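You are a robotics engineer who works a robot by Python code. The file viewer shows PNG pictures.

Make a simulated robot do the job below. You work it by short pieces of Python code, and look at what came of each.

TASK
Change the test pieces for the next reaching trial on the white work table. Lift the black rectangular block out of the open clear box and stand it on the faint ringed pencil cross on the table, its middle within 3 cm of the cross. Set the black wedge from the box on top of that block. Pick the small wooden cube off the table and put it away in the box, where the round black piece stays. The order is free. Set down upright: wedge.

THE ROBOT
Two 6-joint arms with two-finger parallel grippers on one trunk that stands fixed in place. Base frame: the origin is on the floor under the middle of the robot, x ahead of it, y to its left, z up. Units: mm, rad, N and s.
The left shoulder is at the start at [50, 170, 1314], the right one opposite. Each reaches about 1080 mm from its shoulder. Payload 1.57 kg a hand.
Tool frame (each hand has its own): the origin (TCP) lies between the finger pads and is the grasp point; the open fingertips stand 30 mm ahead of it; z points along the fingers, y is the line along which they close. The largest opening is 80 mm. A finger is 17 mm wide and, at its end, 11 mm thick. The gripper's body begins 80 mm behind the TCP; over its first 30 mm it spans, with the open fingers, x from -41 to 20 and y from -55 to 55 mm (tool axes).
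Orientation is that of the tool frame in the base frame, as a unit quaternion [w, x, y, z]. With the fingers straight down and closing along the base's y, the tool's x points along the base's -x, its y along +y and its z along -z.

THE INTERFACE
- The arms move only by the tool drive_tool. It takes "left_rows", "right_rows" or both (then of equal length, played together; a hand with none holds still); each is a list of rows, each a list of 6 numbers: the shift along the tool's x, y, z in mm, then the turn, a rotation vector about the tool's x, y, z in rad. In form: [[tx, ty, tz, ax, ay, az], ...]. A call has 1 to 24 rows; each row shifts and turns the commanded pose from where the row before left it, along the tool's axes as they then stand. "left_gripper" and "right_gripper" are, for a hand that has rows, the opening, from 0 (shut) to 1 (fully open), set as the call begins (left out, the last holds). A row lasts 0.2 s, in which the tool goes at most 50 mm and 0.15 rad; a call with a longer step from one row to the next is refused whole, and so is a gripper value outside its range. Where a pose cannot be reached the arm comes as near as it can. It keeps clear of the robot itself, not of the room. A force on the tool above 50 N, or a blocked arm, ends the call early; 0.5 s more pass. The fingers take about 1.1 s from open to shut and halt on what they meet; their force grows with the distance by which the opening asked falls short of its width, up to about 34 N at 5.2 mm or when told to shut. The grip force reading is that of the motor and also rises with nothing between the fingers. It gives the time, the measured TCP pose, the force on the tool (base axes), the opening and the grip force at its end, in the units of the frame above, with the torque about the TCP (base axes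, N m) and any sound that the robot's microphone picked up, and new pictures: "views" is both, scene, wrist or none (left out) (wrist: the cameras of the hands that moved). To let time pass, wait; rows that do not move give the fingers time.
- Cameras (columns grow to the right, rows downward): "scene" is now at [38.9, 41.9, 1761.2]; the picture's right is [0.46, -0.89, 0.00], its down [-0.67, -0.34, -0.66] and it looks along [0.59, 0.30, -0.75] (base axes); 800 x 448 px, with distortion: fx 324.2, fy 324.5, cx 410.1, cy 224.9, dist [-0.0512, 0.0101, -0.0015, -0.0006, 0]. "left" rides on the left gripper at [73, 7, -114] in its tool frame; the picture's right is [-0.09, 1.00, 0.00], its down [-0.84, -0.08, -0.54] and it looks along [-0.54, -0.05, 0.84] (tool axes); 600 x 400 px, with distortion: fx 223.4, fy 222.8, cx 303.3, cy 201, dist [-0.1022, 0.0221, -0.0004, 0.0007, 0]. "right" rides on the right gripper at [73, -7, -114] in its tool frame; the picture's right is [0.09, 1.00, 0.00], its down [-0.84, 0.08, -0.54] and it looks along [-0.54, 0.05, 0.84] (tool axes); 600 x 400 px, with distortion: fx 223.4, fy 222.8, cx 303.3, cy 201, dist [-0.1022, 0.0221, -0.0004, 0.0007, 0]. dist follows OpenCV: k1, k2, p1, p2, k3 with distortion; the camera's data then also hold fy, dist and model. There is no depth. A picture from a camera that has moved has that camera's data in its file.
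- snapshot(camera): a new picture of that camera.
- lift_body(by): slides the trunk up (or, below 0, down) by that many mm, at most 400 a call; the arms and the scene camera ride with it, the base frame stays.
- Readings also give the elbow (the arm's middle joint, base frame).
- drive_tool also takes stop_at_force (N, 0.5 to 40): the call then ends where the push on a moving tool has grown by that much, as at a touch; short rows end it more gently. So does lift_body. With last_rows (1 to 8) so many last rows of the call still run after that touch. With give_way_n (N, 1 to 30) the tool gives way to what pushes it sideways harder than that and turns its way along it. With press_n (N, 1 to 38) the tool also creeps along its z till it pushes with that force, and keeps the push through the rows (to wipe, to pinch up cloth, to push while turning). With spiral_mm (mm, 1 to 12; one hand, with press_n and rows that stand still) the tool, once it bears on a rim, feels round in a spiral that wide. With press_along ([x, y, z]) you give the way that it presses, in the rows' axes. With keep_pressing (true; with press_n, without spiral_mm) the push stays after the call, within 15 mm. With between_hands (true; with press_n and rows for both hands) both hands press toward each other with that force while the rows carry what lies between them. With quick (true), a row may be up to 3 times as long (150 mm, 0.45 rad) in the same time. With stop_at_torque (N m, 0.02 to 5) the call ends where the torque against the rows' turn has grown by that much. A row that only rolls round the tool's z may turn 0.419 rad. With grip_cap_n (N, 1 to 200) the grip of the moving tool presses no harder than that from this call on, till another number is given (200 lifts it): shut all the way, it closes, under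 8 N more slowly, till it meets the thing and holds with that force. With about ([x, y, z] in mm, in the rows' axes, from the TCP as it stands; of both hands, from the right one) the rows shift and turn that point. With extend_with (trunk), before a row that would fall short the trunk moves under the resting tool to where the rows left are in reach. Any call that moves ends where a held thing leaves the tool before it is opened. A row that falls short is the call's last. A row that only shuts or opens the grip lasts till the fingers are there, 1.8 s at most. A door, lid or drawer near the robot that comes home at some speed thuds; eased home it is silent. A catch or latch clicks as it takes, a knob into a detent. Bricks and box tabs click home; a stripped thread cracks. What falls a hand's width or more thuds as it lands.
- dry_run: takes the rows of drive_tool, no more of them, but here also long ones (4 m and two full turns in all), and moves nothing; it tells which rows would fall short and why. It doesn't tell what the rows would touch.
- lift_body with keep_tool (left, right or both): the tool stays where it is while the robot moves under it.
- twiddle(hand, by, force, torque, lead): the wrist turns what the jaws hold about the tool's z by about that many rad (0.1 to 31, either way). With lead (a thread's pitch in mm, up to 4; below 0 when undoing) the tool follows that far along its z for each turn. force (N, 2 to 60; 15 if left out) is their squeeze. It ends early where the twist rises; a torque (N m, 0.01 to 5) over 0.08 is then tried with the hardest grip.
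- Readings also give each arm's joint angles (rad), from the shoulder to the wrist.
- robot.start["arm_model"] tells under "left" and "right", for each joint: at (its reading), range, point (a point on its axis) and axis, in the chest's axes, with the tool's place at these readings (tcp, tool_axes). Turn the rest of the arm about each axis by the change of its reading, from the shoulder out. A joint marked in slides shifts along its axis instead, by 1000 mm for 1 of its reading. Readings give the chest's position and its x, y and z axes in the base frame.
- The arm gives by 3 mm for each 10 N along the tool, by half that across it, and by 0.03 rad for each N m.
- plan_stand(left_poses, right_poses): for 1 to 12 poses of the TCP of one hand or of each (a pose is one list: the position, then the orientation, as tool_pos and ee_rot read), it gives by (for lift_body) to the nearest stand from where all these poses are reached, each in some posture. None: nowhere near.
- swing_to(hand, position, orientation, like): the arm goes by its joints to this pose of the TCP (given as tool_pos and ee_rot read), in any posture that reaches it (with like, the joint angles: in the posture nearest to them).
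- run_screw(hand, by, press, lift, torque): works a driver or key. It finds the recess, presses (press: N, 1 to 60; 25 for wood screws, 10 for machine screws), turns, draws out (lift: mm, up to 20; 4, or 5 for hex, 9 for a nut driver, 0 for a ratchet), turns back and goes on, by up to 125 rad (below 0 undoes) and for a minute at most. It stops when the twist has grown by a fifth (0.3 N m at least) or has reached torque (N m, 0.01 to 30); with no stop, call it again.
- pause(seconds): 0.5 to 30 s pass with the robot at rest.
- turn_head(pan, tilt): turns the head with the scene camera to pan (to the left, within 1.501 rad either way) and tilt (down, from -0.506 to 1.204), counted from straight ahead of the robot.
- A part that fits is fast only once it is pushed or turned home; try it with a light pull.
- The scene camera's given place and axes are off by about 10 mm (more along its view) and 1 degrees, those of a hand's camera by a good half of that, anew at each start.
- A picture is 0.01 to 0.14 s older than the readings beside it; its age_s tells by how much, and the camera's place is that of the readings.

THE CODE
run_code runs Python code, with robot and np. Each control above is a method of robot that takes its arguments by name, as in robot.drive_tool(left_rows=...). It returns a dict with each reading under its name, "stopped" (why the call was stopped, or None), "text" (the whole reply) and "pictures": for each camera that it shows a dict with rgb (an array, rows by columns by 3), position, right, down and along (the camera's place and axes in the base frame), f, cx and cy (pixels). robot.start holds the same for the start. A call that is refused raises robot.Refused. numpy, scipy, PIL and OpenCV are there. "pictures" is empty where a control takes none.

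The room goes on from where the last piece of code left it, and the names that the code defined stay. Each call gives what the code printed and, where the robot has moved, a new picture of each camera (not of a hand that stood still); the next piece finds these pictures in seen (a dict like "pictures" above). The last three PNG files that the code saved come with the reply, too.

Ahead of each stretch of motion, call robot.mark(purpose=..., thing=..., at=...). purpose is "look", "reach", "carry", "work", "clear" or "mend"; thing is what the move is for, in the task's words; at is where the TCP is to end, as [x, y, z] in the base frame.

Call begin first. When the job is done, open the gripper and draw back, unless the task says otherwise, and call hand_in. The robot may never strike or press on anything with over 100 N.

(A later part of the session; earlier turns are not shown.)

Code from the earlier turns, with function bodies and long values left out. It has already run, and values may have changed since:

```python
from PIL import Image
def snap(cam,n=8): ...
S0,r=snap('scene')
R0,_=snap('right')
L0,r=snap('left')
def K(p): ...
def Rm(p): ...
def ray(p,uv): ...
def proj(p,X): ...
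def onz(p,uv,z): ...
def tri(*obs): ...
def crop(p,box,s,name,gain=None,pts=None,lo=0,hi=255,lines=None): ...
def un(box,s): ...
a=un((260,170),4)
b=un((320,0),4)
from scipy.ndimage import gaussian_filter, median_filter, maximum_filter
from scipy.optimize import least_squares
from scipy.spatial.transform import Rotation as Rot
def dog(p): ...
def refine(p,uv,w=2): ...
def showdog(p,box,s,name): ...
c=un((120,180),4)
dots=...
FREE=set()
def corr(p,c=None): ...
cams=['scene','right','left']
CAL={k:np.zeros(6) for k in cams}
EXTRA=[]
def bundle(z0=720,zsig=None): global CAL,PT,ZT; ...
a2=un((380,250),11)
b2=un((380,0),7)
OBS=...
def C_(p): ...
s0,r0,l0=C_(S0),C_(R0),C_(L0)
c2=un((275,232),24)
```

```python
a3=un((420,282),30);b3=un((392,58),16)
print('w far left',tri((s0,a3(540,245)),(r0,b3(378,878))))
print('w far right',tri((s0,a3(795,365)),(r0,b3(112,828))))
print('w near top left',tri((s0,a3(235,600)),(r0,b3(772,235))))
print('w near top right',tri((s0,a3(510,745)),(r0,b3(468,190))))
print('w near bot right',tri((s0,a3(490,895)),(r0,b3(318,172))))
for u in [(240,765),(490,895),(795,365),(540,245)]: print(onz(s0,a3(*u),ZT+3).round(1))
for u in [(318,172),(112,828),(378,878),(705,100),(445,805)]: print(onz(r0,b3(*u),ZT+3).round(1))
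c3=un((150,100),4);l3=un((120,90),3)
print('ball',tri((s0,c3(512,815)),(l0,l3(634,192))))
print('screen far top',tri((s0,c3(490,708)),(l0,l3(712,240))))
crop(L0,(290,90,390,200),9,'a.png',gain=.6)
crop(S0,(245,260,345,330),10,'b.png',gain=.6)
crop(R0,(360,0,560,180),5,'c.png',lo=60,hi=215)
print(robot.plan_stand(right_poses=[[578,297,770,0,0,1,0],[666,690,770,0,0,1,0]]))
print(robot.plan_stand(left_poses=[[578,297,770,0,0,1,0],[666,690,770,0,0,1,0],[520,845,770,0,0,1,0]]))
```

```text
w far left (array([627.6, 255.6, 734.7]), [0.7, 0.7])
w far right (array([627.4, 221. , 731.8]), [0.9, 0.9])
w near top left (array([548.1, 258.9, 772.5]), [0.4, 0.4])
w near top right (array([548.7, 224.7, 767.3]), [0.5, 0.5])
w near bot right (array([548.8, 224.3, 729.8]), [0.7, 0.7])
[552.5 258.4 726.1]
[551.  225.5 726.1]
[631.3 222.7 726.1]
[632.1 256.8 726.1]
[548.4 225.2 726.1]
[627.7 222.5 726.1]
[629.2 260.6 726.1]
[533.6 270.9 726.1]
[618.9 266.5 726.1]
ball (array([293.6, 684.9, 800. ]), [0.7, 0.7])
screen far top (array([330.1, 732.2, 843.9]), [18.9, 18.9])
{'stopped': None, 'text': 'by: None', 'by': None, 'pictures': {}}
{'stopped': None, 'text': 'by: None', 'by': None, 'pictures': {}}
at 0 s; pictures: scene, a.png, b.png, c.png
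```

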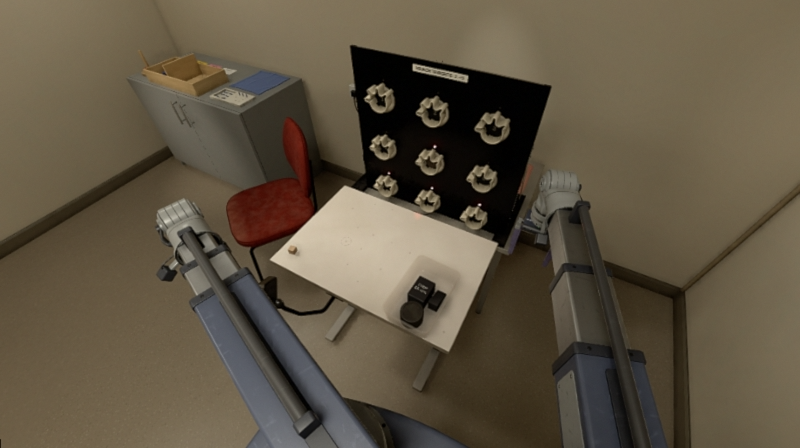

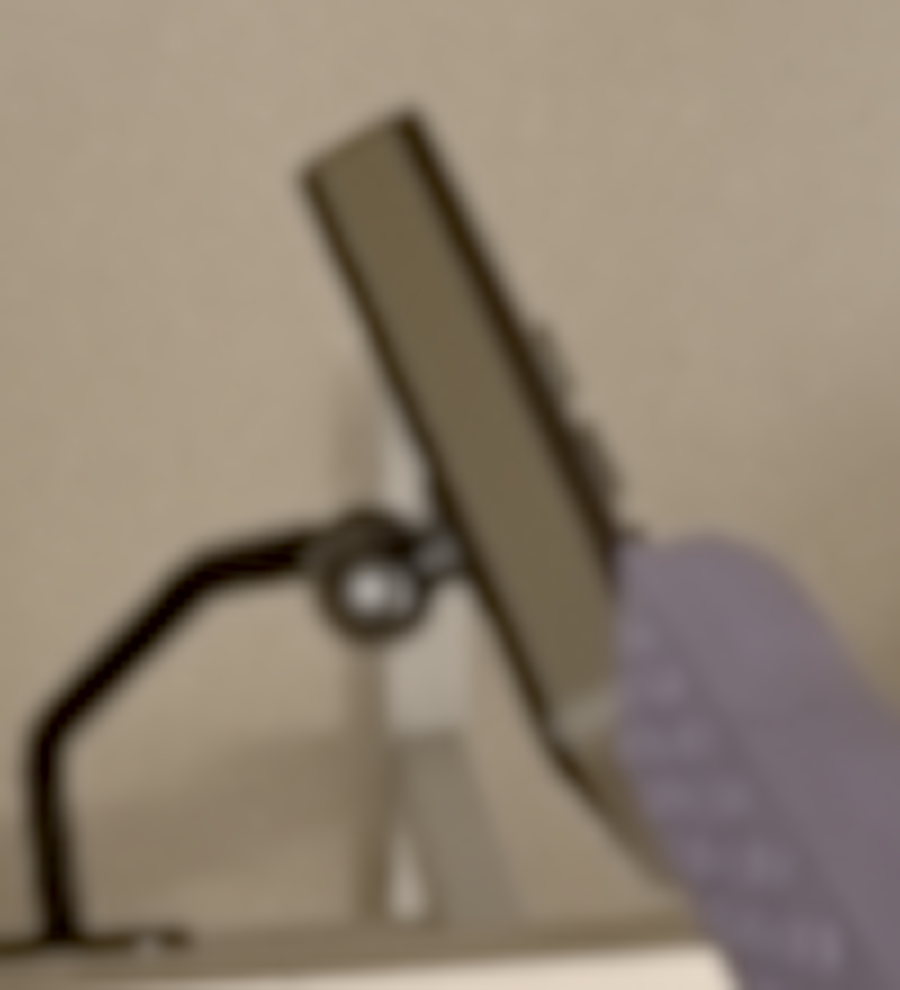

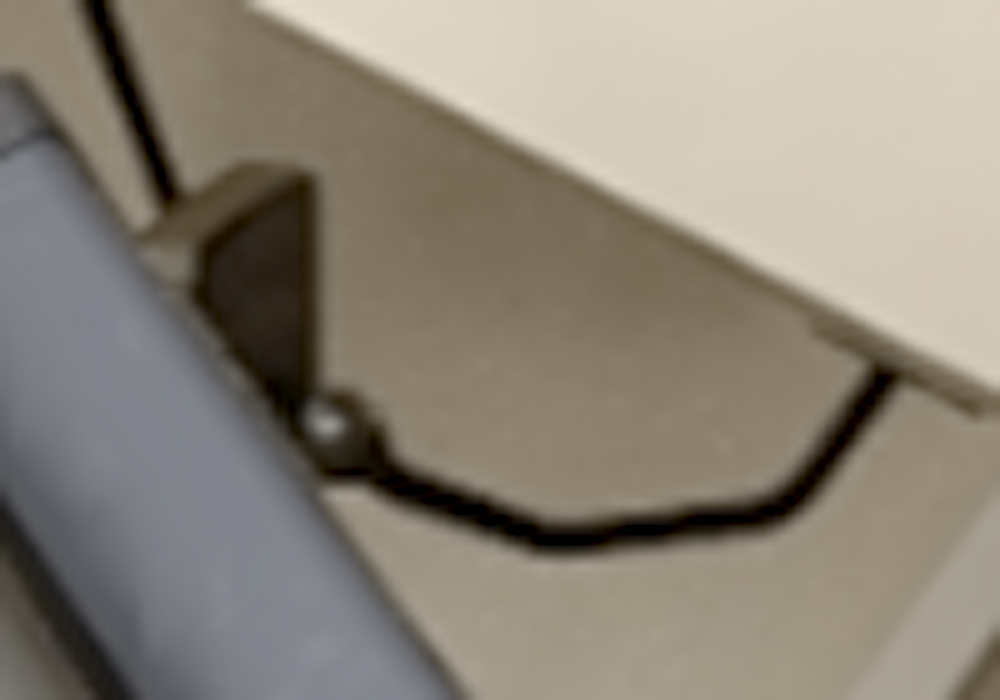

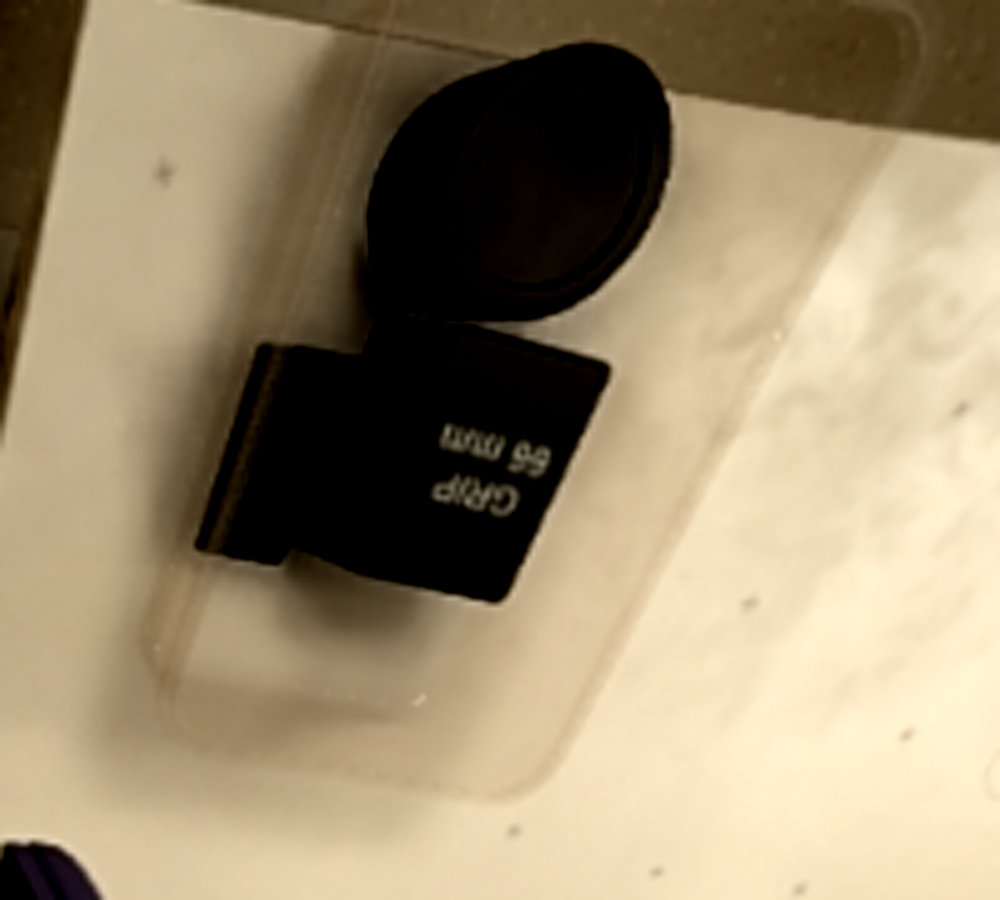

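```python
print('screen top',tri((s0,un((245,260),10)(205,250)),(l0,un((290,90),9)(545,725))))
ST=robot.start
def q2R(q): return Rot.from_quat([q[1],q[2],q[3],q[0]])
def pose(h='left',st=None):
    st=st or ST
    return np.array(st[h+'_tool_pos'],float),q2R(st[h+'_ee_rot'])
DOWN=Rot.from_quat([0,1,0,0])
def down(yaw): return Rot.from_euler('z',yaw,degrees=True)*DOWN
def rows_from(p,R,poses):
    rows=[]
    for p2,R2 in poses:
        p2=np.array(p2,float)
        rows.append([float(v) for v in np.r_[R.inv().apply(p2-p),(R.inv()*R2).as_rotvec()]]);p,R=p2,R2
    return rows
p,R=pose()
for tgt in [(520,845,1093),(520,845,1080),(520,845,1060),(520,845,1030),(520,845,900),(578,297,1093),(565,241,1093),(666,690,1093)]:
    r=robot.dry_run(left_rows=rows_from(p,R,[(tgt,down(10))]));print(tgt,r['text'])
print(r.keys())
```

```text
screen top (array([297.2, 708.4, 883. ]), [6.1, 6.1])
(520, 845, 1093) every row is in reach
(520, 845, 1080) left hand would fall short: row 1 (row 1: the arm can't take that pose from this posture; short by 283.0 mm and 0.122 rad; no clear posture reaches the last pose from here; with extend_with the robot looks for a place from which the rows are in reach)
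(520, 845, 1060) left hand would fall short: row 1 (row 1: the arm can't take that pose from this posture; short by 343.0 mm and 0.157 rad; no clear posture reaches the last pose from here; with extend_with the robot looks for a place from which the rows are in reach)
(520, 845, 1030) left hand would fall short: row 1 (row 1: the arm can't take that pose from this posture; short by 370.0 mm and 0.175 rad; no clear posture reaches the last pose from here; with extend_with the robot looks for a place from which the rows are in reach)
(520, 845, 900) left hand would fall short: row 1 (row 1: the arm can't take that pose from this posture; short by 420.0 mm and 0.175 rad; no clear posture reaches the last pose from here; with extend_with the robot looks for a place from which the rows are in reach)
(578, 297, 1093) every row is in reach
(565, 241, 1093) left hand would fall short: row 1 (row 1: the arm can't take that pose from this posture; short by 110.0 mm and 0.035 rad; another posture of the arm reaches the last pose; with extend_with the robot looks for a place from which the rows are in reach)
(666, 690, 1093) every row is in reach
dict_keys(['stopped', 'text', 'every row is in reach', 'pictures'])
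at 0 s; pictures: scene
```

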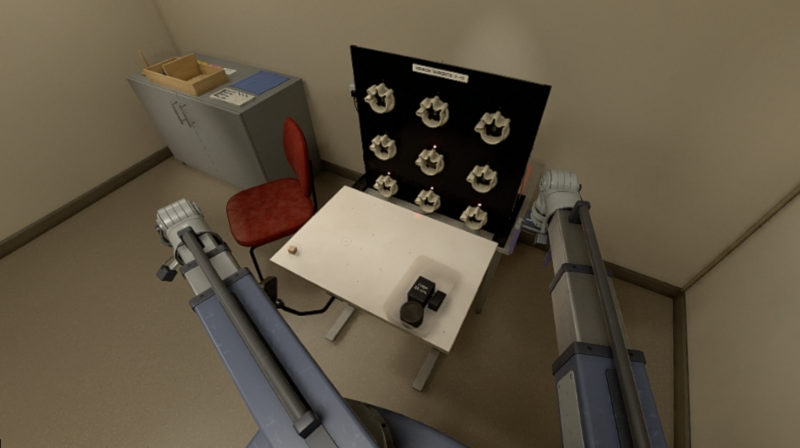

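```python
z=p[2]
def dr(poses,**k):
    r=robot.dry_run(left_rows=rows_from(p,R,poses),**k);print(r['text'])
dr([((520,845,z),down(10)),((655,295,z),down(0)),((580,297,z),down(-3)),((666,690,z),down(0)),((565,241,z),down(-2)),((655,690,z),down(0))])
dr([((520,845,z),down(10)),((565,200,z),down(0))])
dr([((520,845,z),down(10)),((565,100,z),down(0))])
dr([((565,241,z),down(0))])
dr([((565,241,z),down(10))])
for zz in (745,750,760,770,772.9,792.9,800):
    print(zz,robot.plan_stand(left_poses=[[565,241,zz,0,0,1,0]])['by'])
import inspect
print([m for m in dir(robot) if not m.startswith('_')])
```

```text
left hand would fall short: row 2, 4 (row 2: the arm can't take that pose from this posture; short by 212.0 mm and 0.052 rad; another posture of the arm reaches the last pose; with extend_with the robot looks for a place from which the rows are in reach)
left hand would fall short: row 2 (row 2: the arm can't take that pose from this posture; short by 273.0 mm and 0.07 rad; no clear posture reaches the last pose from here; with extend_with the robot looks for a place from which the rows are in reach)
left hand would fall short: row 2 (row 2: the arm can't take that pose from this posture; short by 373.0 mm and 0.087 rad; no clear posture reaches the last pose from here; with extend_with the robot looks for a place from which the rows are in reach)
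left hand would fall short: row 1 (row 1: joint 3 at its end (1 is at the shoulder); short by 256.0 mm and 0.0 rad; another posture of the arm reaches the last pose; with extend_with the robot looks for a place from which the rows are in reach)
left hand would fall short: row 1 (row 1: joint 3 at its end (1 is at the shoulder); short by 256.0 mm and 0.087 rad; another posture of the arm reaches the last pose; with extend_with the robot looks for a place from which the rows are in reach)
745 None
750 None
760 None
770 None
772.9 None
792.9 -300.0
800 None
['Refused', 'start']
at 0 s; pictures: scene
```

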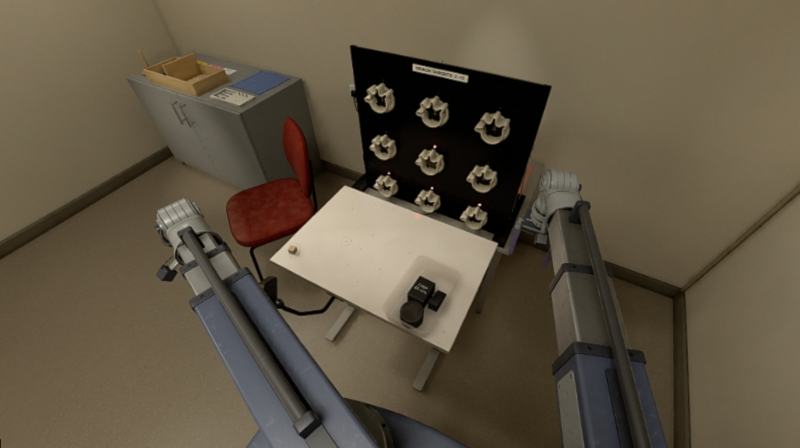

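```python
def zz(y,k=.0009): return p[2]+k*(y-p[1])
for k in (.0009,.0005,.0013,0,-.0009):
    print(k,end=' ');dr([((x,y,zz(y,k)),down(w)) for x,y,w in [(520,845,10),(655,295,0),(580,297,-3),(666,690,0),(565,241,-2),(655,690,0)]])
for k in (.0009,0):
    pts=[((520,845,zz(845,k)),down(10))]+[((520+135*t,845-550*t,zz(845-550*t,k)),down(10-10*t)) for t in np.linspace(0,1,15)[1:]]
    dr(pts)
for y in (241,200,170,140,100):
    dr([((520,845,zz(845)),down(10)),((565,y,zz(y)),down(0))])
```

```text
0.0009 left hand would fall short: row 2, 4 (row 2: the arm can't take that pose from this posture; short by 212.0 mm and 0.052 rad; another posture of the arm reaches the last pose; with extend_with the robot looks for a place from which the rows are in reach)
0.0005 left hand would fall short: row 2, 4 (row 2: the arm can't take that pose from this posture; short by 212.0 mm and 0.052 rad; another posture of the arm reaches the last pose; with extend_with the robot looks for a place from which the rows are in reach)
0.0013 left hand would fall short: row 2, 4 (row 2: the arm can't take that pose from this posture; short by 212.0 mm and 0.052 rad; another posture of the arm reaches the last pose; with extend_with the robot looks for a place from which the rows are in reach)
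0 left hand would fall short: row 2, 4 (row 2: the arm can't take that pose from this posture; short by 212.0 mm and 0.052 rad; another posture of the arm reaches the last pose; with extend_with the robot looks for a place from which the rows are in reach)
-0.0009 left hand would fall short: row 2, 4 (row 2: the arm can't take that pose from this posture; short by 212.0 mm and 0.052 rad; another posture of the arm reaches the last pose; with extend_with the robot looks for a place from which the rows are in reach)
left hand would fall short: row 9 (row 9: the arm can't take that pose from this posture; short by 20.0 mm and 0.0 rad; another posture of the arm reaches the last pose; with extend_with the robot looks for a place from which the rows are in reach)
left hand would fall short: row 9 (row 9: the arm can't take that pose from this posture; short by 10.0 mm and 0.0 rad; no clear posture reaches the last pose from here; with extend_with the robot looks for a place from which the rows are in reach)
left hand would fall short: row 2 (row 2: the arm can't take that pose from this posture; short by 256.0 mm and 0.07 rad; no clear posture reaches the last pose from here; with extend_with the robot looks for a place from which the rows are in reach)
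left hand would fall short: row 2 (row 2: the arm can't take that pose from this posture; short by 273.0 mm and 0.07 rad; no clear posture reaches the last pose from here; with extend_with the robot looks for a place from which the rows are in reach)
left hand would fall short: row 2 (row 2: the arm can't take that pose from this posture; short by 314.0 mm and 0.07 rad; no clear posture reaches the last pose from here; with extend_with the robot looks for a place from which the rows are in reach)
left hand would fall short: row 2 (row 2: the arm can't take that pose from this posture; short by 353.0 mm and 0.087 rad; no clear posture reaches the last pose from here; with extend_with the robot looks for a place from which the rows are in reach)
left hand would fall short: row 2 (row 2: the arm can't take that pose from this posture; short by 373.0 mm and 0.087 rad; no clear posture reaches the last pose from here; with extend_with the robot looks for a place from which the rows are in reach)
at 0 s; pictures: scene
```

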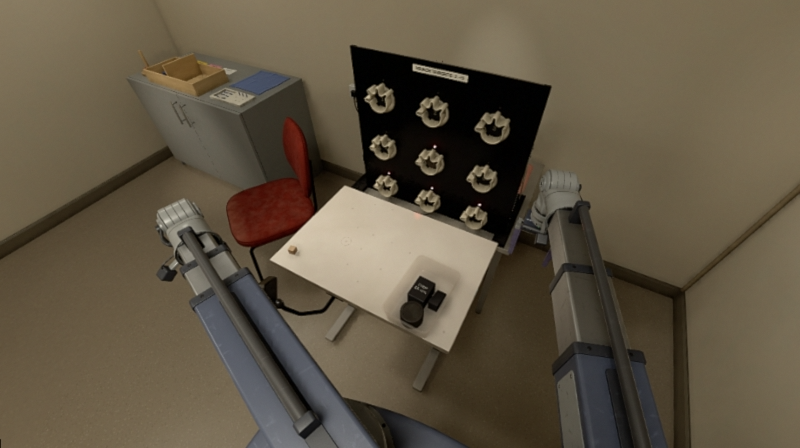

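```python
R=DOWN;z=p[2]
dr([((x,y,z),down(w)) for x,y,w in [(520,845,10),(655,295,0),(580,297,-3),(666,690,0),(565,241,-2),(655,690,0)]])
dr([((520,845,z),down(10))]+[((520+135*t,845-550*t,z),down(10-10*t)) for t in np.linspace(0,1,15)[1:]])
dr([((520,845,z),down(10))]+[((520+135*t,845-550*t,z),down(10-10*t)) for t in np.linspace(0,1,23)[1:]])
for y in (241,200,170,140,100):
    dr([((520,845,z),down(10)),((565,y,z),down(0))])
dr([((565,241,z),down(0))])
for dz in (1,2,3,5,10,20):
    print(dz,end=' ');dr([((p[0],p[1],z-dz),down(0))])
```

```text
left hand would fall short: row 2, 3, 4, 5 (row 2: the arm can't take that pose from this posture; short by 295.0 mm and 0.087 rad; another posture of the arm reaches the last pose; with extend_with the robot looks for a place from which the rows are in reach)
left hand would fall short: row 9, 10, 11, 12, 14 (row 9: the arm can't take that pose from this posture; short by 30.0 mm and 0.017 rad; another posture of the arm reaches the last pose; with extend_with the robot looks for a place from which the rows are in reach)
left hand would fall short: row 9, 18, 19 (row 9: the arm can't take that pose from this posture; short by 9.0 mm and 0.0 rad; another posture of the arm reaches the last pose; with extend_with the robot looks for a place from which the rows are in reach)
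left hand would fall short: row 2 (row 2: the arm can't take that pose from this posture; short by 338.0 mm and 0.087 rad; another posture of the arm reaches the last pose; with extend_with the robot looks for a place from which the rows are in reach)
left hand would fall short: row 2 (row 2: the arm can't take that pose from this posture; short by 361.0 mm and 0.087 rad; another posture of the arm reaches the last pose; with extend_with the robot looks for a place from which the rows are in reach)
left hand would fall short: row 2 (row 2: the arm can't take that pose from this posture; short by 399.0 mm and 0.105 rad; another posture of the arm reaches the last pose; with extend_with the robot looks for a place from which the rows are in reach)
left hand would fall short: row 2 (row 2: the arm can't take that pose from this posture; short by 436.0 mm and 0.105 rad; another posture of the arm reaches the last pose; with extend_with the robot looks for a place from which the rows are in reach)
left hand would fall short: row 2 (row 2: the arm can't take that pose from this posture; short by 461.0 mm and 0.105 rad; another posture of the arm reaches the last pose; with extend_with the robot looks for a place from which the rows are in reach)
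every row is in reach
1 every row is in reach
2 every row is in reach
3 every row is in reach
5 left hand would fall short: row 1 (row 1: the arm can't take that pose from this posture; short by 5.0 mm and 0.0 rad; no clear posture reaches the last pose from here; with extend_with the robot looks for a place from which the rows are in reach)
10 left hand would fall short: row 1 (row 1: the arm can't take that pose from this posture; short by 10.0 mm and 0.0 rad; no clear posture reaches the last pose from here; with extend_with the robot looks for a place from which the rows are in reach)
20 left hand would fall short: row 1 (row 1: the arm can't take that pose from this posture; short by 20.0 mm and 0.0 rad; no clear posture reaches the last pose from here; with extend_with the robot looks for a place from which the rows are in reach)
at 0 s; pictures: scene
```

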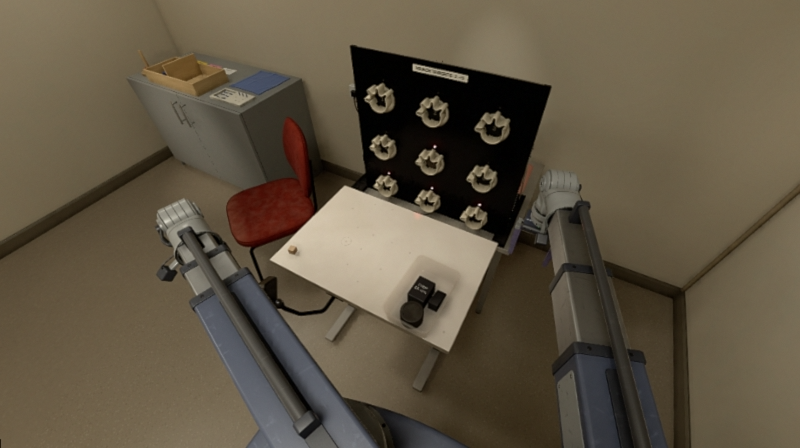

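```python
p,R=pose()
for dz in (-2,-1.5,-1,-.5,0,.5,1,1.5,2):
    print(dz,end=' ');dr([((x,y,zz(y)+dz),down(w)) for x,y,w in [(520,845,10),(655,295,0),(580,297,-3),(666,690,0),(565,241,-2),(655,690,0)]])
```

```text
-2 left hand would fall short: row 1, 2, 5, 6 (row 1: the arm can't take that pose from this posture; short by 166.0 mm and 0.087 rad; no clear posture reaches the last pose from here; with extend_with the robot looks for a place from which the rows are in reach)
-1.5 left hand would fall short: row 1, 2, 6 (row 1: the arm can't take that pose from this posture; short by 153.0 mm and 0.07 rad; no clear posture reaches the last pose from here; with extend_with the robot looks for a place from which the rows are in reach)
-1 left hand would fall short: row 2, 6 (row 2: the arm can't take that pose from this posture; short by 531.0 mm and 0.157 rad; no clear posture reaches the last pose from here; with extend_with the robot looks for a place from which the rows are in reach)
-0.5 left hand would fall short: row 2, 6 (row 2: the arm can't take that pose from this posture; short by 200.0 mm and 0.052 rad; another posture of the arm reaches the last pose; with extend_with the robot looks for a place from which the rows are in reach)
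0 left hand would fall short: row 2, 4 (row 2: the arm can't take that pose from this posture; short by 212.0 mm and 0.052 rad; another posture of the arm reaches the last pose; with extend_with the robot looks for a place from which the rows are in reach)
0.5 left hand would fall short: row 2, 4 (row 2: the arm can't take that pose from this posture; short by 224.0 mm and 0.07 rad; another posture of the arm reaches the last pose; with extend_with the robot looks for a place from which the rows are in reach)
1 left hand would fall short: row 2, 4, 5 (row 2: the arm can't take that pose from this posture; short by 295.0 mm and 0.087 rad; another posture of the arm reaches the last pose; with extend_with the robot looks for a place from which the rows are in reach)
1.5 left hand would fall short: row 2, 3, 4, 5 (row 2: the arm can't take that pose from this posture; short by 320.0 mm and 0.105 rad; another posture of the arm reaches the last pose; with extend_with the robot looks for a place from which the rows are in reach)
2 left hand would fall short: row 2, 3, 4, 5, 6 (row 2: the arm can't take that pose from this posture; short by 332.0 mm and 0.105 rad; another posture of the arm reaches the last pose; with extend_with the robot looks for a place from which the rows are in reach)
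at 0 s; pictures: scene
```

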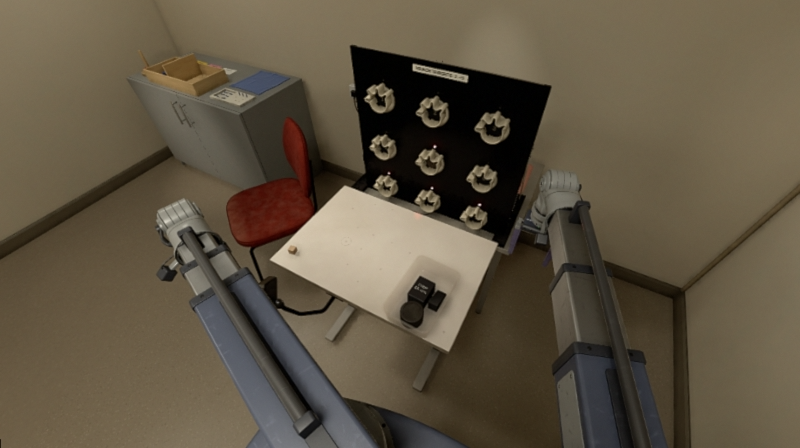

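```python
def ok(rows): 
    r=robot.dry_run(left_rows=rows); return r['text'].startswith('every')
import time;t=time.time()
for x,y in [(205,638),(305,638),(505,638),(705,638),(205,838),(520,845),(666,690),(600,500),(655,295),(565,241)]:
    print((x,y),''.join('#' if ok(rows_from(p,DOWN,[((x,y,p[2]+dz),DOWN)])) else '.' for dz in range(-10,11)))
print(time.time()-t)
```

```text
(205, 638) .......######........
(305, 638) .......#####.........
(505, 638) ..........####.......
(705, 638) .........#####.......
(205, 838) ..........####.......
(520, 845) .........####........
(666, 690) .........#####.......
(600, 500) .........#####.......
(655, 295) .........####........
(565, 241) .........#####.......
61.01274585723877
at 0 s; pictures: scene
```

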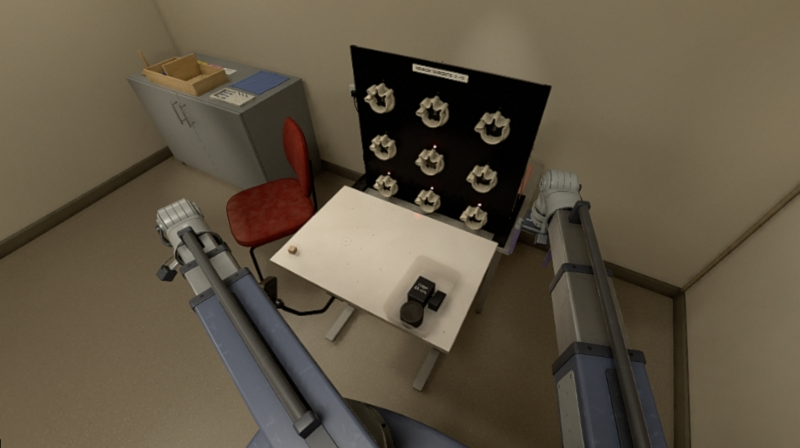

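```python
print('screen far corner',tri((s0,un((245,260),10)(312,175)),(l0,un((290,90),9)(690,900))))
def yaw_of(R):
    y=R.apply([0,1,0]);return np.degrees(np.arctan2(-y[0],y[1]))
def ease(n):
    v=np.minimum(np.minimum(np.arange(n)+.5,n-np.arange(n)-.5)/2.5,1);return np.cumsum(v)/v.sum()
def level_rows(xy,yaw,step=45,dz=0,nmin=2):
    p,R=pose();y0=yaw_of(R);d=np.r_[np.array(xy,float)-p[:2],dz]
    n=nmin
    while np.diff(np.r_[0,ease(n)]).max()*max(np.linalg.norm(d)/step,abs(np.radians(yaw-y0))/.12)>1: n+=1
    return rows_from(p,down(y0),[(p+d*t,down(y0+(yaw-y0)*t)) for t in ease(n)])
def rep(r):
    global ST
    ST=r
    print('t',r['clock'],'stop',r['stopped'],'pos',r['left_tool_pos'],'yaw',round(yaw_of(pose()[1]),1),'zax',pose()[1].apply([0,0,1]).round(3),'F',r['left_ft_force'],'T',r['left_ft_torque'],'grip',r['left_grip_width'],r['left_grip_force'],'| R',r['right_tool_pos'],r['right_ft_force'])
    for l in r['text'].split('\n'):
        if not l.startswith(('left_','right_','clock','chest','trunk','head')): print('   ',l)
    return r
rows=level_rows((520,845),11.5,dz=.5)
d=robot.dry_run(left_rows=rows);print(len(rows),d['text'])
if d['text'].startswith('every'):
    robot.mark(purpose='reach',thing='small wooden cube',at=[520,845,757])
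    rep(robot.drive_tool(left_rows=rows,left_gripper=.65))
    rep(robot.lift_body(by=-270))
    print(ST['text'])
```

```text
screen far corner (array([363.4, 749.6, 821.7]), [2.2, 2.2])
11 every row is in reach
t 2.8 stop None pos [521.5, 840.9, 1092.5] yaw 11.4 zax [-0.006 -0.003 -1.   ] F [0.0, -1.0, -0.1] T [0.0, -0.01, 0.01] grip 52.0 0.2 | R [641.2, 24.7, 1093.1] [0.3, -0.6, -0.4]
    left joints allow a turn about the tool's z of: [2.094, -3.665]
t 6.4 stop None pos [520.8, 841.3, 820.8] yaw 11.4 zax [-0.006 -0.003 -1.   ] F [0.4, -0.2, 0.0] T [0.0, 0.01, 0.0] grip 52.0 0.1 | R [638.9, 24.8, 822.8] [-0.8, 0.6, -0.1]
clock: 6.4
left_tool_pos: [520.8, 841.3, 820.8]
left_ee_rot: [-0.003, -0.099, 0.995, -0.001]
left_ft_force: [0.4, -0.2, 0.0]
left_ft_torque: [0.0, 0.01, 0.0]
left_grip_width: 52.0
left_grip_force: 0.1
left_joint angles: [0.958, 0.0, 0.218, 0.201, -0.002, -1.574, -0.761]
left_elbow: [465.4, 758.8, 1045.0]
right_tool_pos: [638.9, 24.8, 822.8]
right_ee_rot: [0.0, -0.001, 1.0, 0.0]
right_ft_force: [-0.8, 0.6, -0.1]
right_ft_torque: [0.02, 0.0, 0.0]
right_grip_width: 80.1
right_grip_force: 0.1
right_joint angles: [-0.318, 0.0, 0.11, 0.11, 0.0, -1.571, 0.318]
right_elbow: [542.5, -7.5, 1042.6]
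trunk travel left (down, up): [-549.0, 421.0]
chest position: [0.7, 0.8, 1044.1]
chest axes: [[1.0, 0.0, -0.0004], [0.0, 1.0, -0.0012], [0.0004, 0.0012, 1.0]]
head pan, tilt: [0.473, 0.843]
at 6 s; pictures: scene, right, left
```

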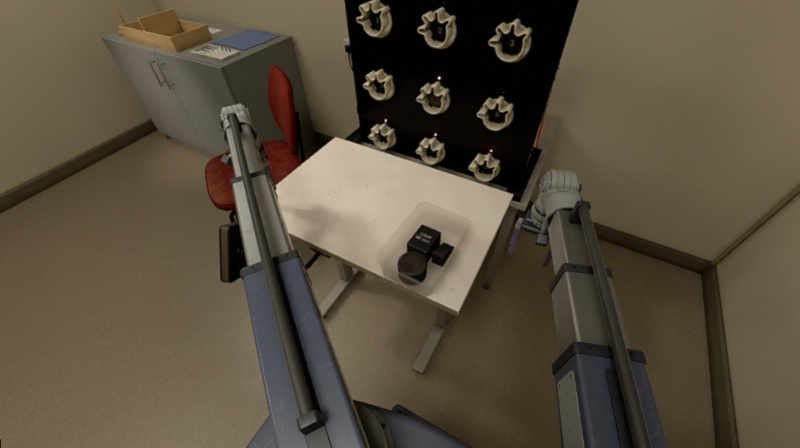

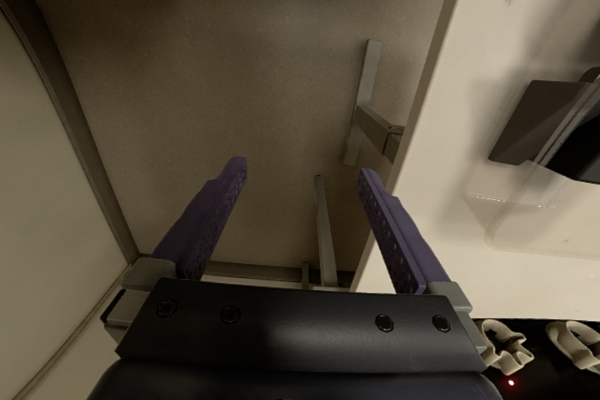

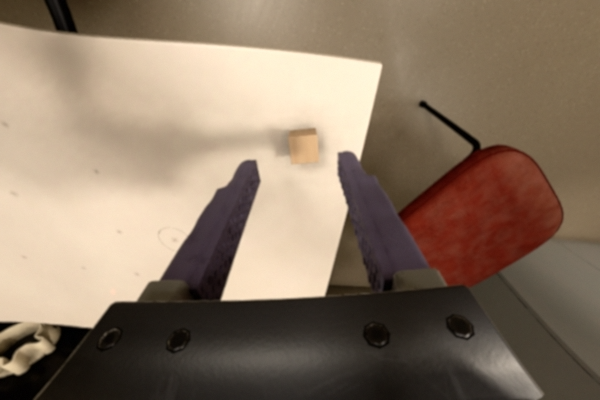

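```python
def snapc(cam,n=8):
    p,_=snap(cam,n);p['cam']=cam;return p
def autodots(p,w=3,thr=2.0,skip=()):
    D,g=dog(p);p['dog']=D;q=corr(p);H,W=D.shape;got=[]
    for n in dots:
        if n in skip: continue
        cc=(PT[n]-q['position'])@Rm(q)
        if cc[2]<=0 or np.hypot(*cc[:2])/cc[2]>2: continue
        u=proj(q,PT[n])[0]
        if not(6<u[0]<W-7 and 6<u[1]<H-7): continue
        v=refine(p,u,w);x,y=int(round(v[0])),int(round(v[1]))
        if not(4<x<W-5 and 4<y<H-5): continue
        pa=g[y-4:y+5,x-4:x+5]
        if pa.min()>100 and D[y,x]>thr and np.hypot(*(u-v))<w+1:
            OBS.append((n,p,v,.35));got.append((n,(np.array(v)-u).round(1).tolist(),round(D[y,x],1)))
    print(p['cam'],got)
S1,R1,L1=snapc('scene'),snapc('right'),snapc('left')
for q in (S1,R1,L1): autodots(q)
crop(L1,(240,50,400,190),7,'a.png')
crop(S1,(370,195,480,305),9,'b.png',gain=.55)
crop(R1,(440,0,600,270),4,'c.png',gain=.6)
```

```text
scene [('cross', [0.8, -0.3], np.float64(7.7)), ('d1', [0.9, -0.1], np.float64(12.4)), ('d2', [0.5, -0.1], np.float64(7.8)), ('d3', [0.8, -0.4], np.float64(7.7)), ('d4', [1.0, -0.5], np.float64(6.3)), ('d5', [1.0, -0.5], np.float64(5.0)), ('d6', [0.8, -0.4], np.float64(5.9)), ('d7', [0.6, -0.2], np.float64(6.9)), ('d8', [0.6, -0.2], np.float64(5.4)), ('d9', [0.8, -0.0], np.float64(6.4)), ('d10', [0.5, -0.1], np.float64(5.6)), ('d11', [0.6, -0.1], np.float64(5.3)), ('d12', [0.6, 0.1], np.float64(4.0))]
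right [('d2', [1.2, 0.6], np.float64(13.0)), ('d11', [1.1, 0.9], np.float64(7.7))]
left [('cross', [-2.0, -1.9], np.float64(17.1)), ('d2', [-1.1, -1.4], np.float64(11.8)), ('d3', [-1.9, -2.4], np.float64(12.0)), ('d4', [-1.5, -2.5], np.float64(13.8)), ('d5', [-2.1, -2.8], np.float64(15.9)), ('d6', [-2.1, -2.1], np.float64(16.5)), ('d7', [-1.3, -1.5], np.float64(12.9)), ('d8', [-1.2, -1.5], np.float64(9.0))]
at 6 s; pictures: a.png, b.png, c.png
```

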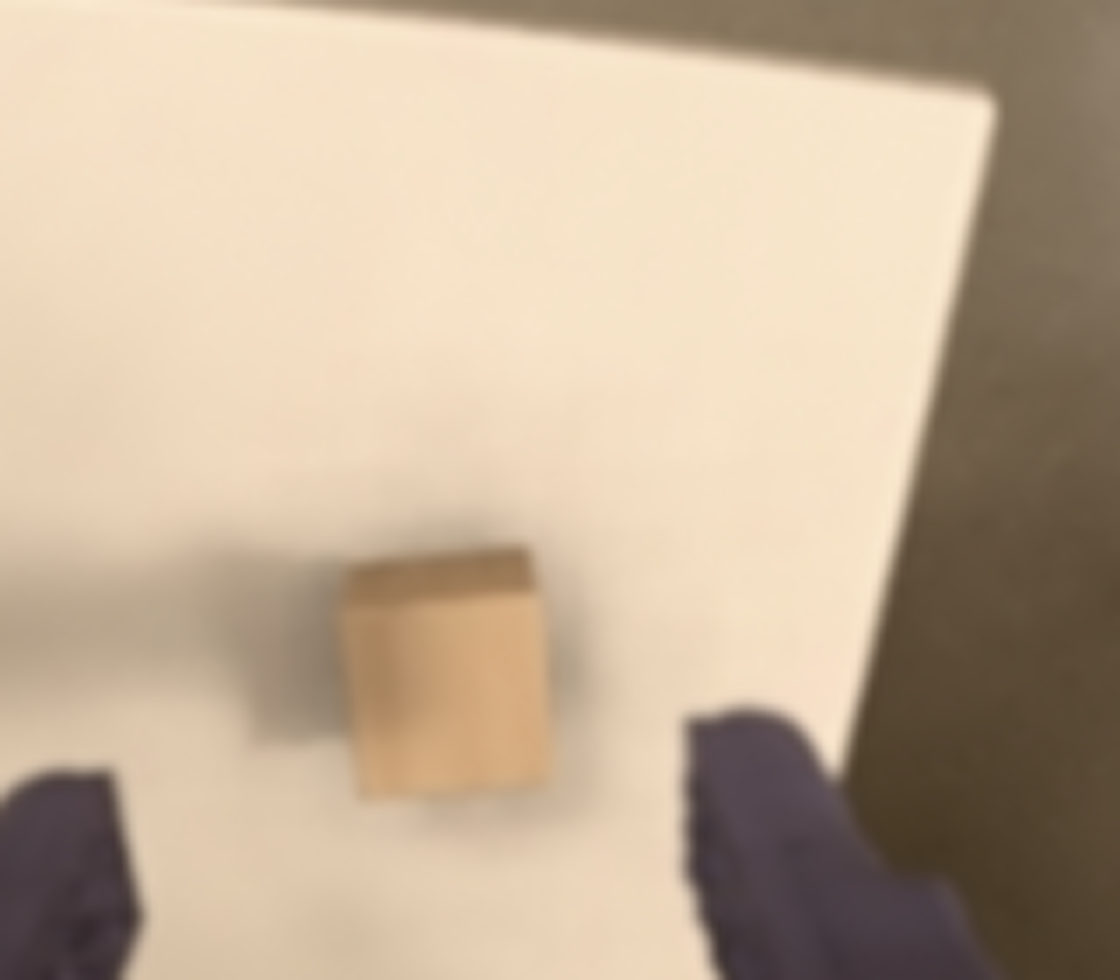

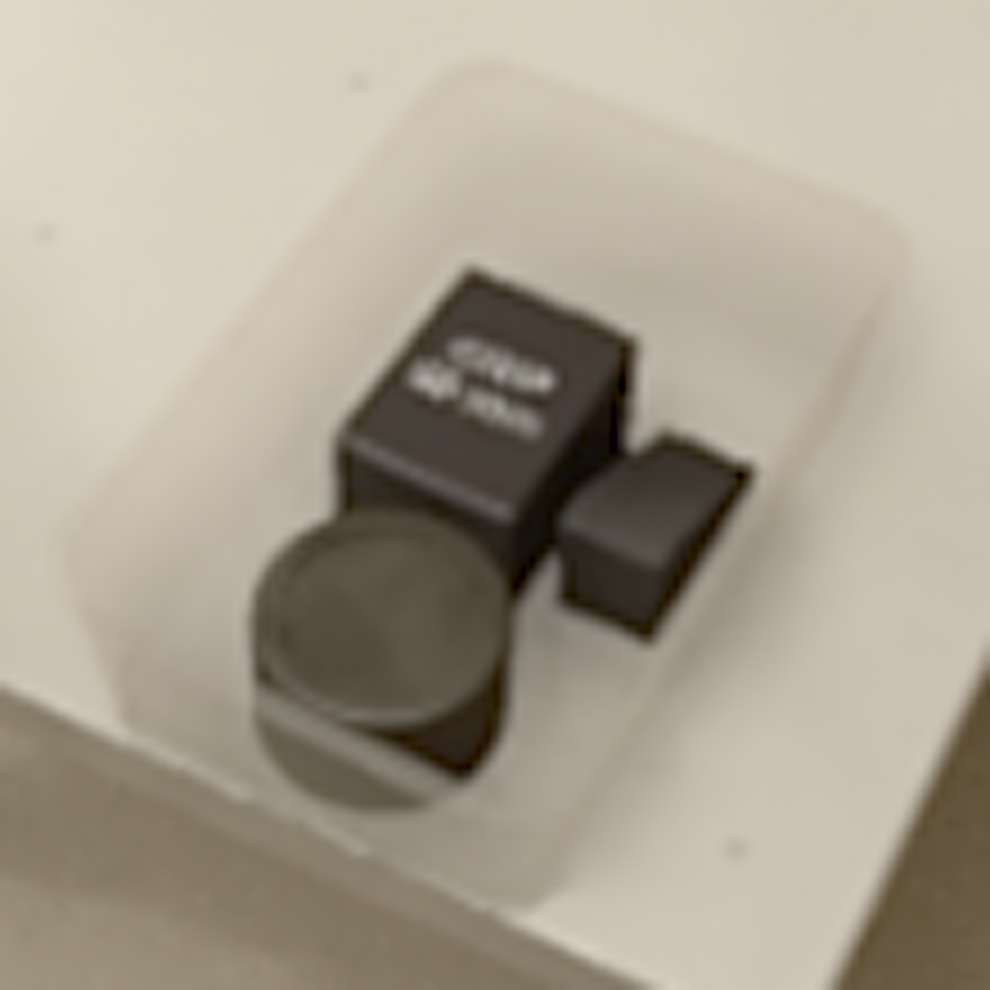

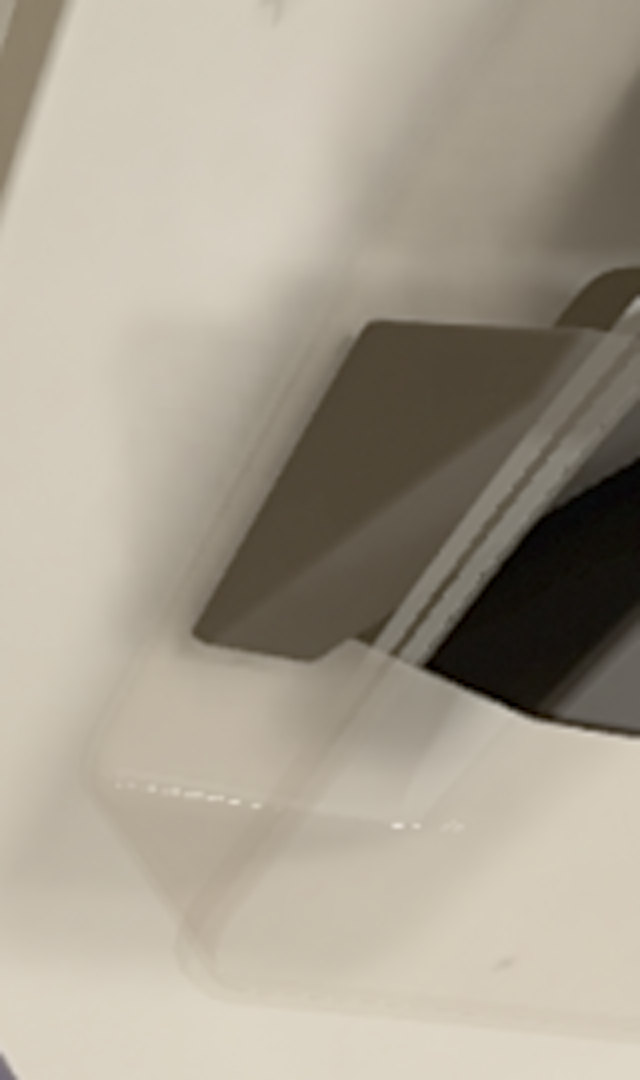

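```python
l1u=un((240,50),7);s1u=un((370,195),9);r1u=un((440,0),4)
OBS+=[('cNL',S0,a(40,358),.7),('cNL',L1,l1u(999,93),.7)]
OBS+=[('bFL',S1,s1u(470,265),.6),('bFR',S1,s1u(637,340),.6),('bNL',S1,s1u(335,436),.6),('bNR',S1,s1u(512,517),.8)]
bundle()
s0,r0,l0,s1,r1,l1=[C_(q) for q in (S0,R0,L0,S1,R1,L1)]
p,R=pose()
print('tips pred',[((proj(l1,p+R.apply(t))[0]-[240,50]+.5)*7).round() for t in [(8.5,-26,30),(-8.5,-26,30),(8.5,26,30),(-8.5,26,30)]])
for u in [(346,567),(529,546)]: print('bottom',onz(l1,l1u(*u),ZT).round(1))
T=np.array([onz(l1,l1u(*u),ZT+24) for u in [(338,607),(542,590),(551,785),(359,801)]]);print(T.round(1),T.mean(0))
print('box floor far edge',[onz(r1,r1u(*u),ZT+3).round() for u in [(115,785),(260,805),(400,826)]])
print('wedge',[onz(r1,r1u(*u),ZT+3).round() for u in [(368,320),(190,634)]])
```

```text
scene rms 0.13 max cFL 0.43
right rms 0.1 max cFL 0.29
left rms 0.14 max cNR 0.37
scene rms 0.13 max bNR 0.31
right rms 0.03 max d2 0.04
left rms 0.08 max d2 0.14
scene [ 0.62 -0.81 -0.71] [-8.4  0.2 10. ] sd [0.18 0.22 0.19] [4.5 3.6 4.9]
right [ 0.01  0.22 -0.4 ] [-3.  -1.8 -5.7] sd [0.16 0.18 0.19] [2.9 2.7 4.3]
left [ 0.28 -0.04 -0.02] [0.8 2.6 3.8] sd [0.12 0.12 0.17] [2.5 2.8 4.1]
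ZT 724.2707272091164 3.94817530429615
bFL [621.2 325.4 783.9] [3.4 3.1 4.7]
bFR [616.4 263.9 785.1] [3.4 3.  4.7]
bNL [536.6 329.1 785.8] [3.3 2.9 4.4]
bNR [533.  267.4 785.1] [3.3 3.  4.7]
cFL [947.3 900.4 724.3] [4.8 4.4 4. ]
cFR [945.9 132.7 724.3] [4.5 3.6 4. ]
cNL [443.1 899.5 724.3] [3.2 2.7 4. ]
cNR [442.5 130.3 724.3] [3.9 3.3 4. ]
cross [663.  686.6 724.3] [3.4 2.6 4. ]
d1 [496.5 171.8 724.3] [3.3 2.7 4. ]
d10 [834.1 773.7 724.2] [3.8 2.9 4. ]
d11 [911.9 611.4 724.3] [3.9 3.1 4. ]
d12 [903.8 698.  724.3] [4.  3.1 4. ]
d2 [733.8 427.  724.3] [3.4 2.7 3.9]
d3 [612.3 488.8 724.3] [3.3 2.6 4. ]
d4 [525.4 535.7 724.2] [3.2 2.5 3.9]
d5 [570.7 613.6 724.3] [3.3 2.5 3.9]
d6 [659.1 610.1 724.3] [3.4 2.6 4. ]
d7 [745.5 606.7 724.2] [3.5 2.7 4. ]
d8 [745.7 517.5 724.3] [3.5 2.7 4. ]
d9 [749.6 687.9 724.3] [3.6 2.8 4. ]
tips pred [array([171., 814.]), array([201., 962.]), array([695., 768.]), array([697., 922.])]
bottom [508.8 827.1 724.3]
bottom [503.5 851.1 724.3]
[[507.4 827.4 748.3]
 [502.8 851.5 748.3]
 [527.5 856.  748.3]
 [532.3 831.9 748.3]] [517.48189984 841.69999623 748.27072721]
box floor far edge [array([674., 224., 727.]), array([676., 277., 727.]), array([679., 333., 727.])]
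wedge [array([547., 225., 727.]), array([626., 222., 727.])]
at 6 s; pictures: none, as the robot has not moved
```

```python
ims=[]
for q in (L0,L1,R0):
    crop(q,(195,140,415,205),6,'t.png',gain=.7);ims.append(np.array(Image.open('t.png')))
Image.fromarray(np.vstack(ims)).save('a.png')
ims=[]
for q in (L0,L1,R0):
    crop(q,(60,260,540,380),3,'t.png',gain=.6);ims.append(np.array(Image.open('t.png')))
Image.fromarray(np.vstack(ims)).save('b.png')
import os;os.remove('t.png')
```

```text
at 6 s; pictures: a.png, b.png
```

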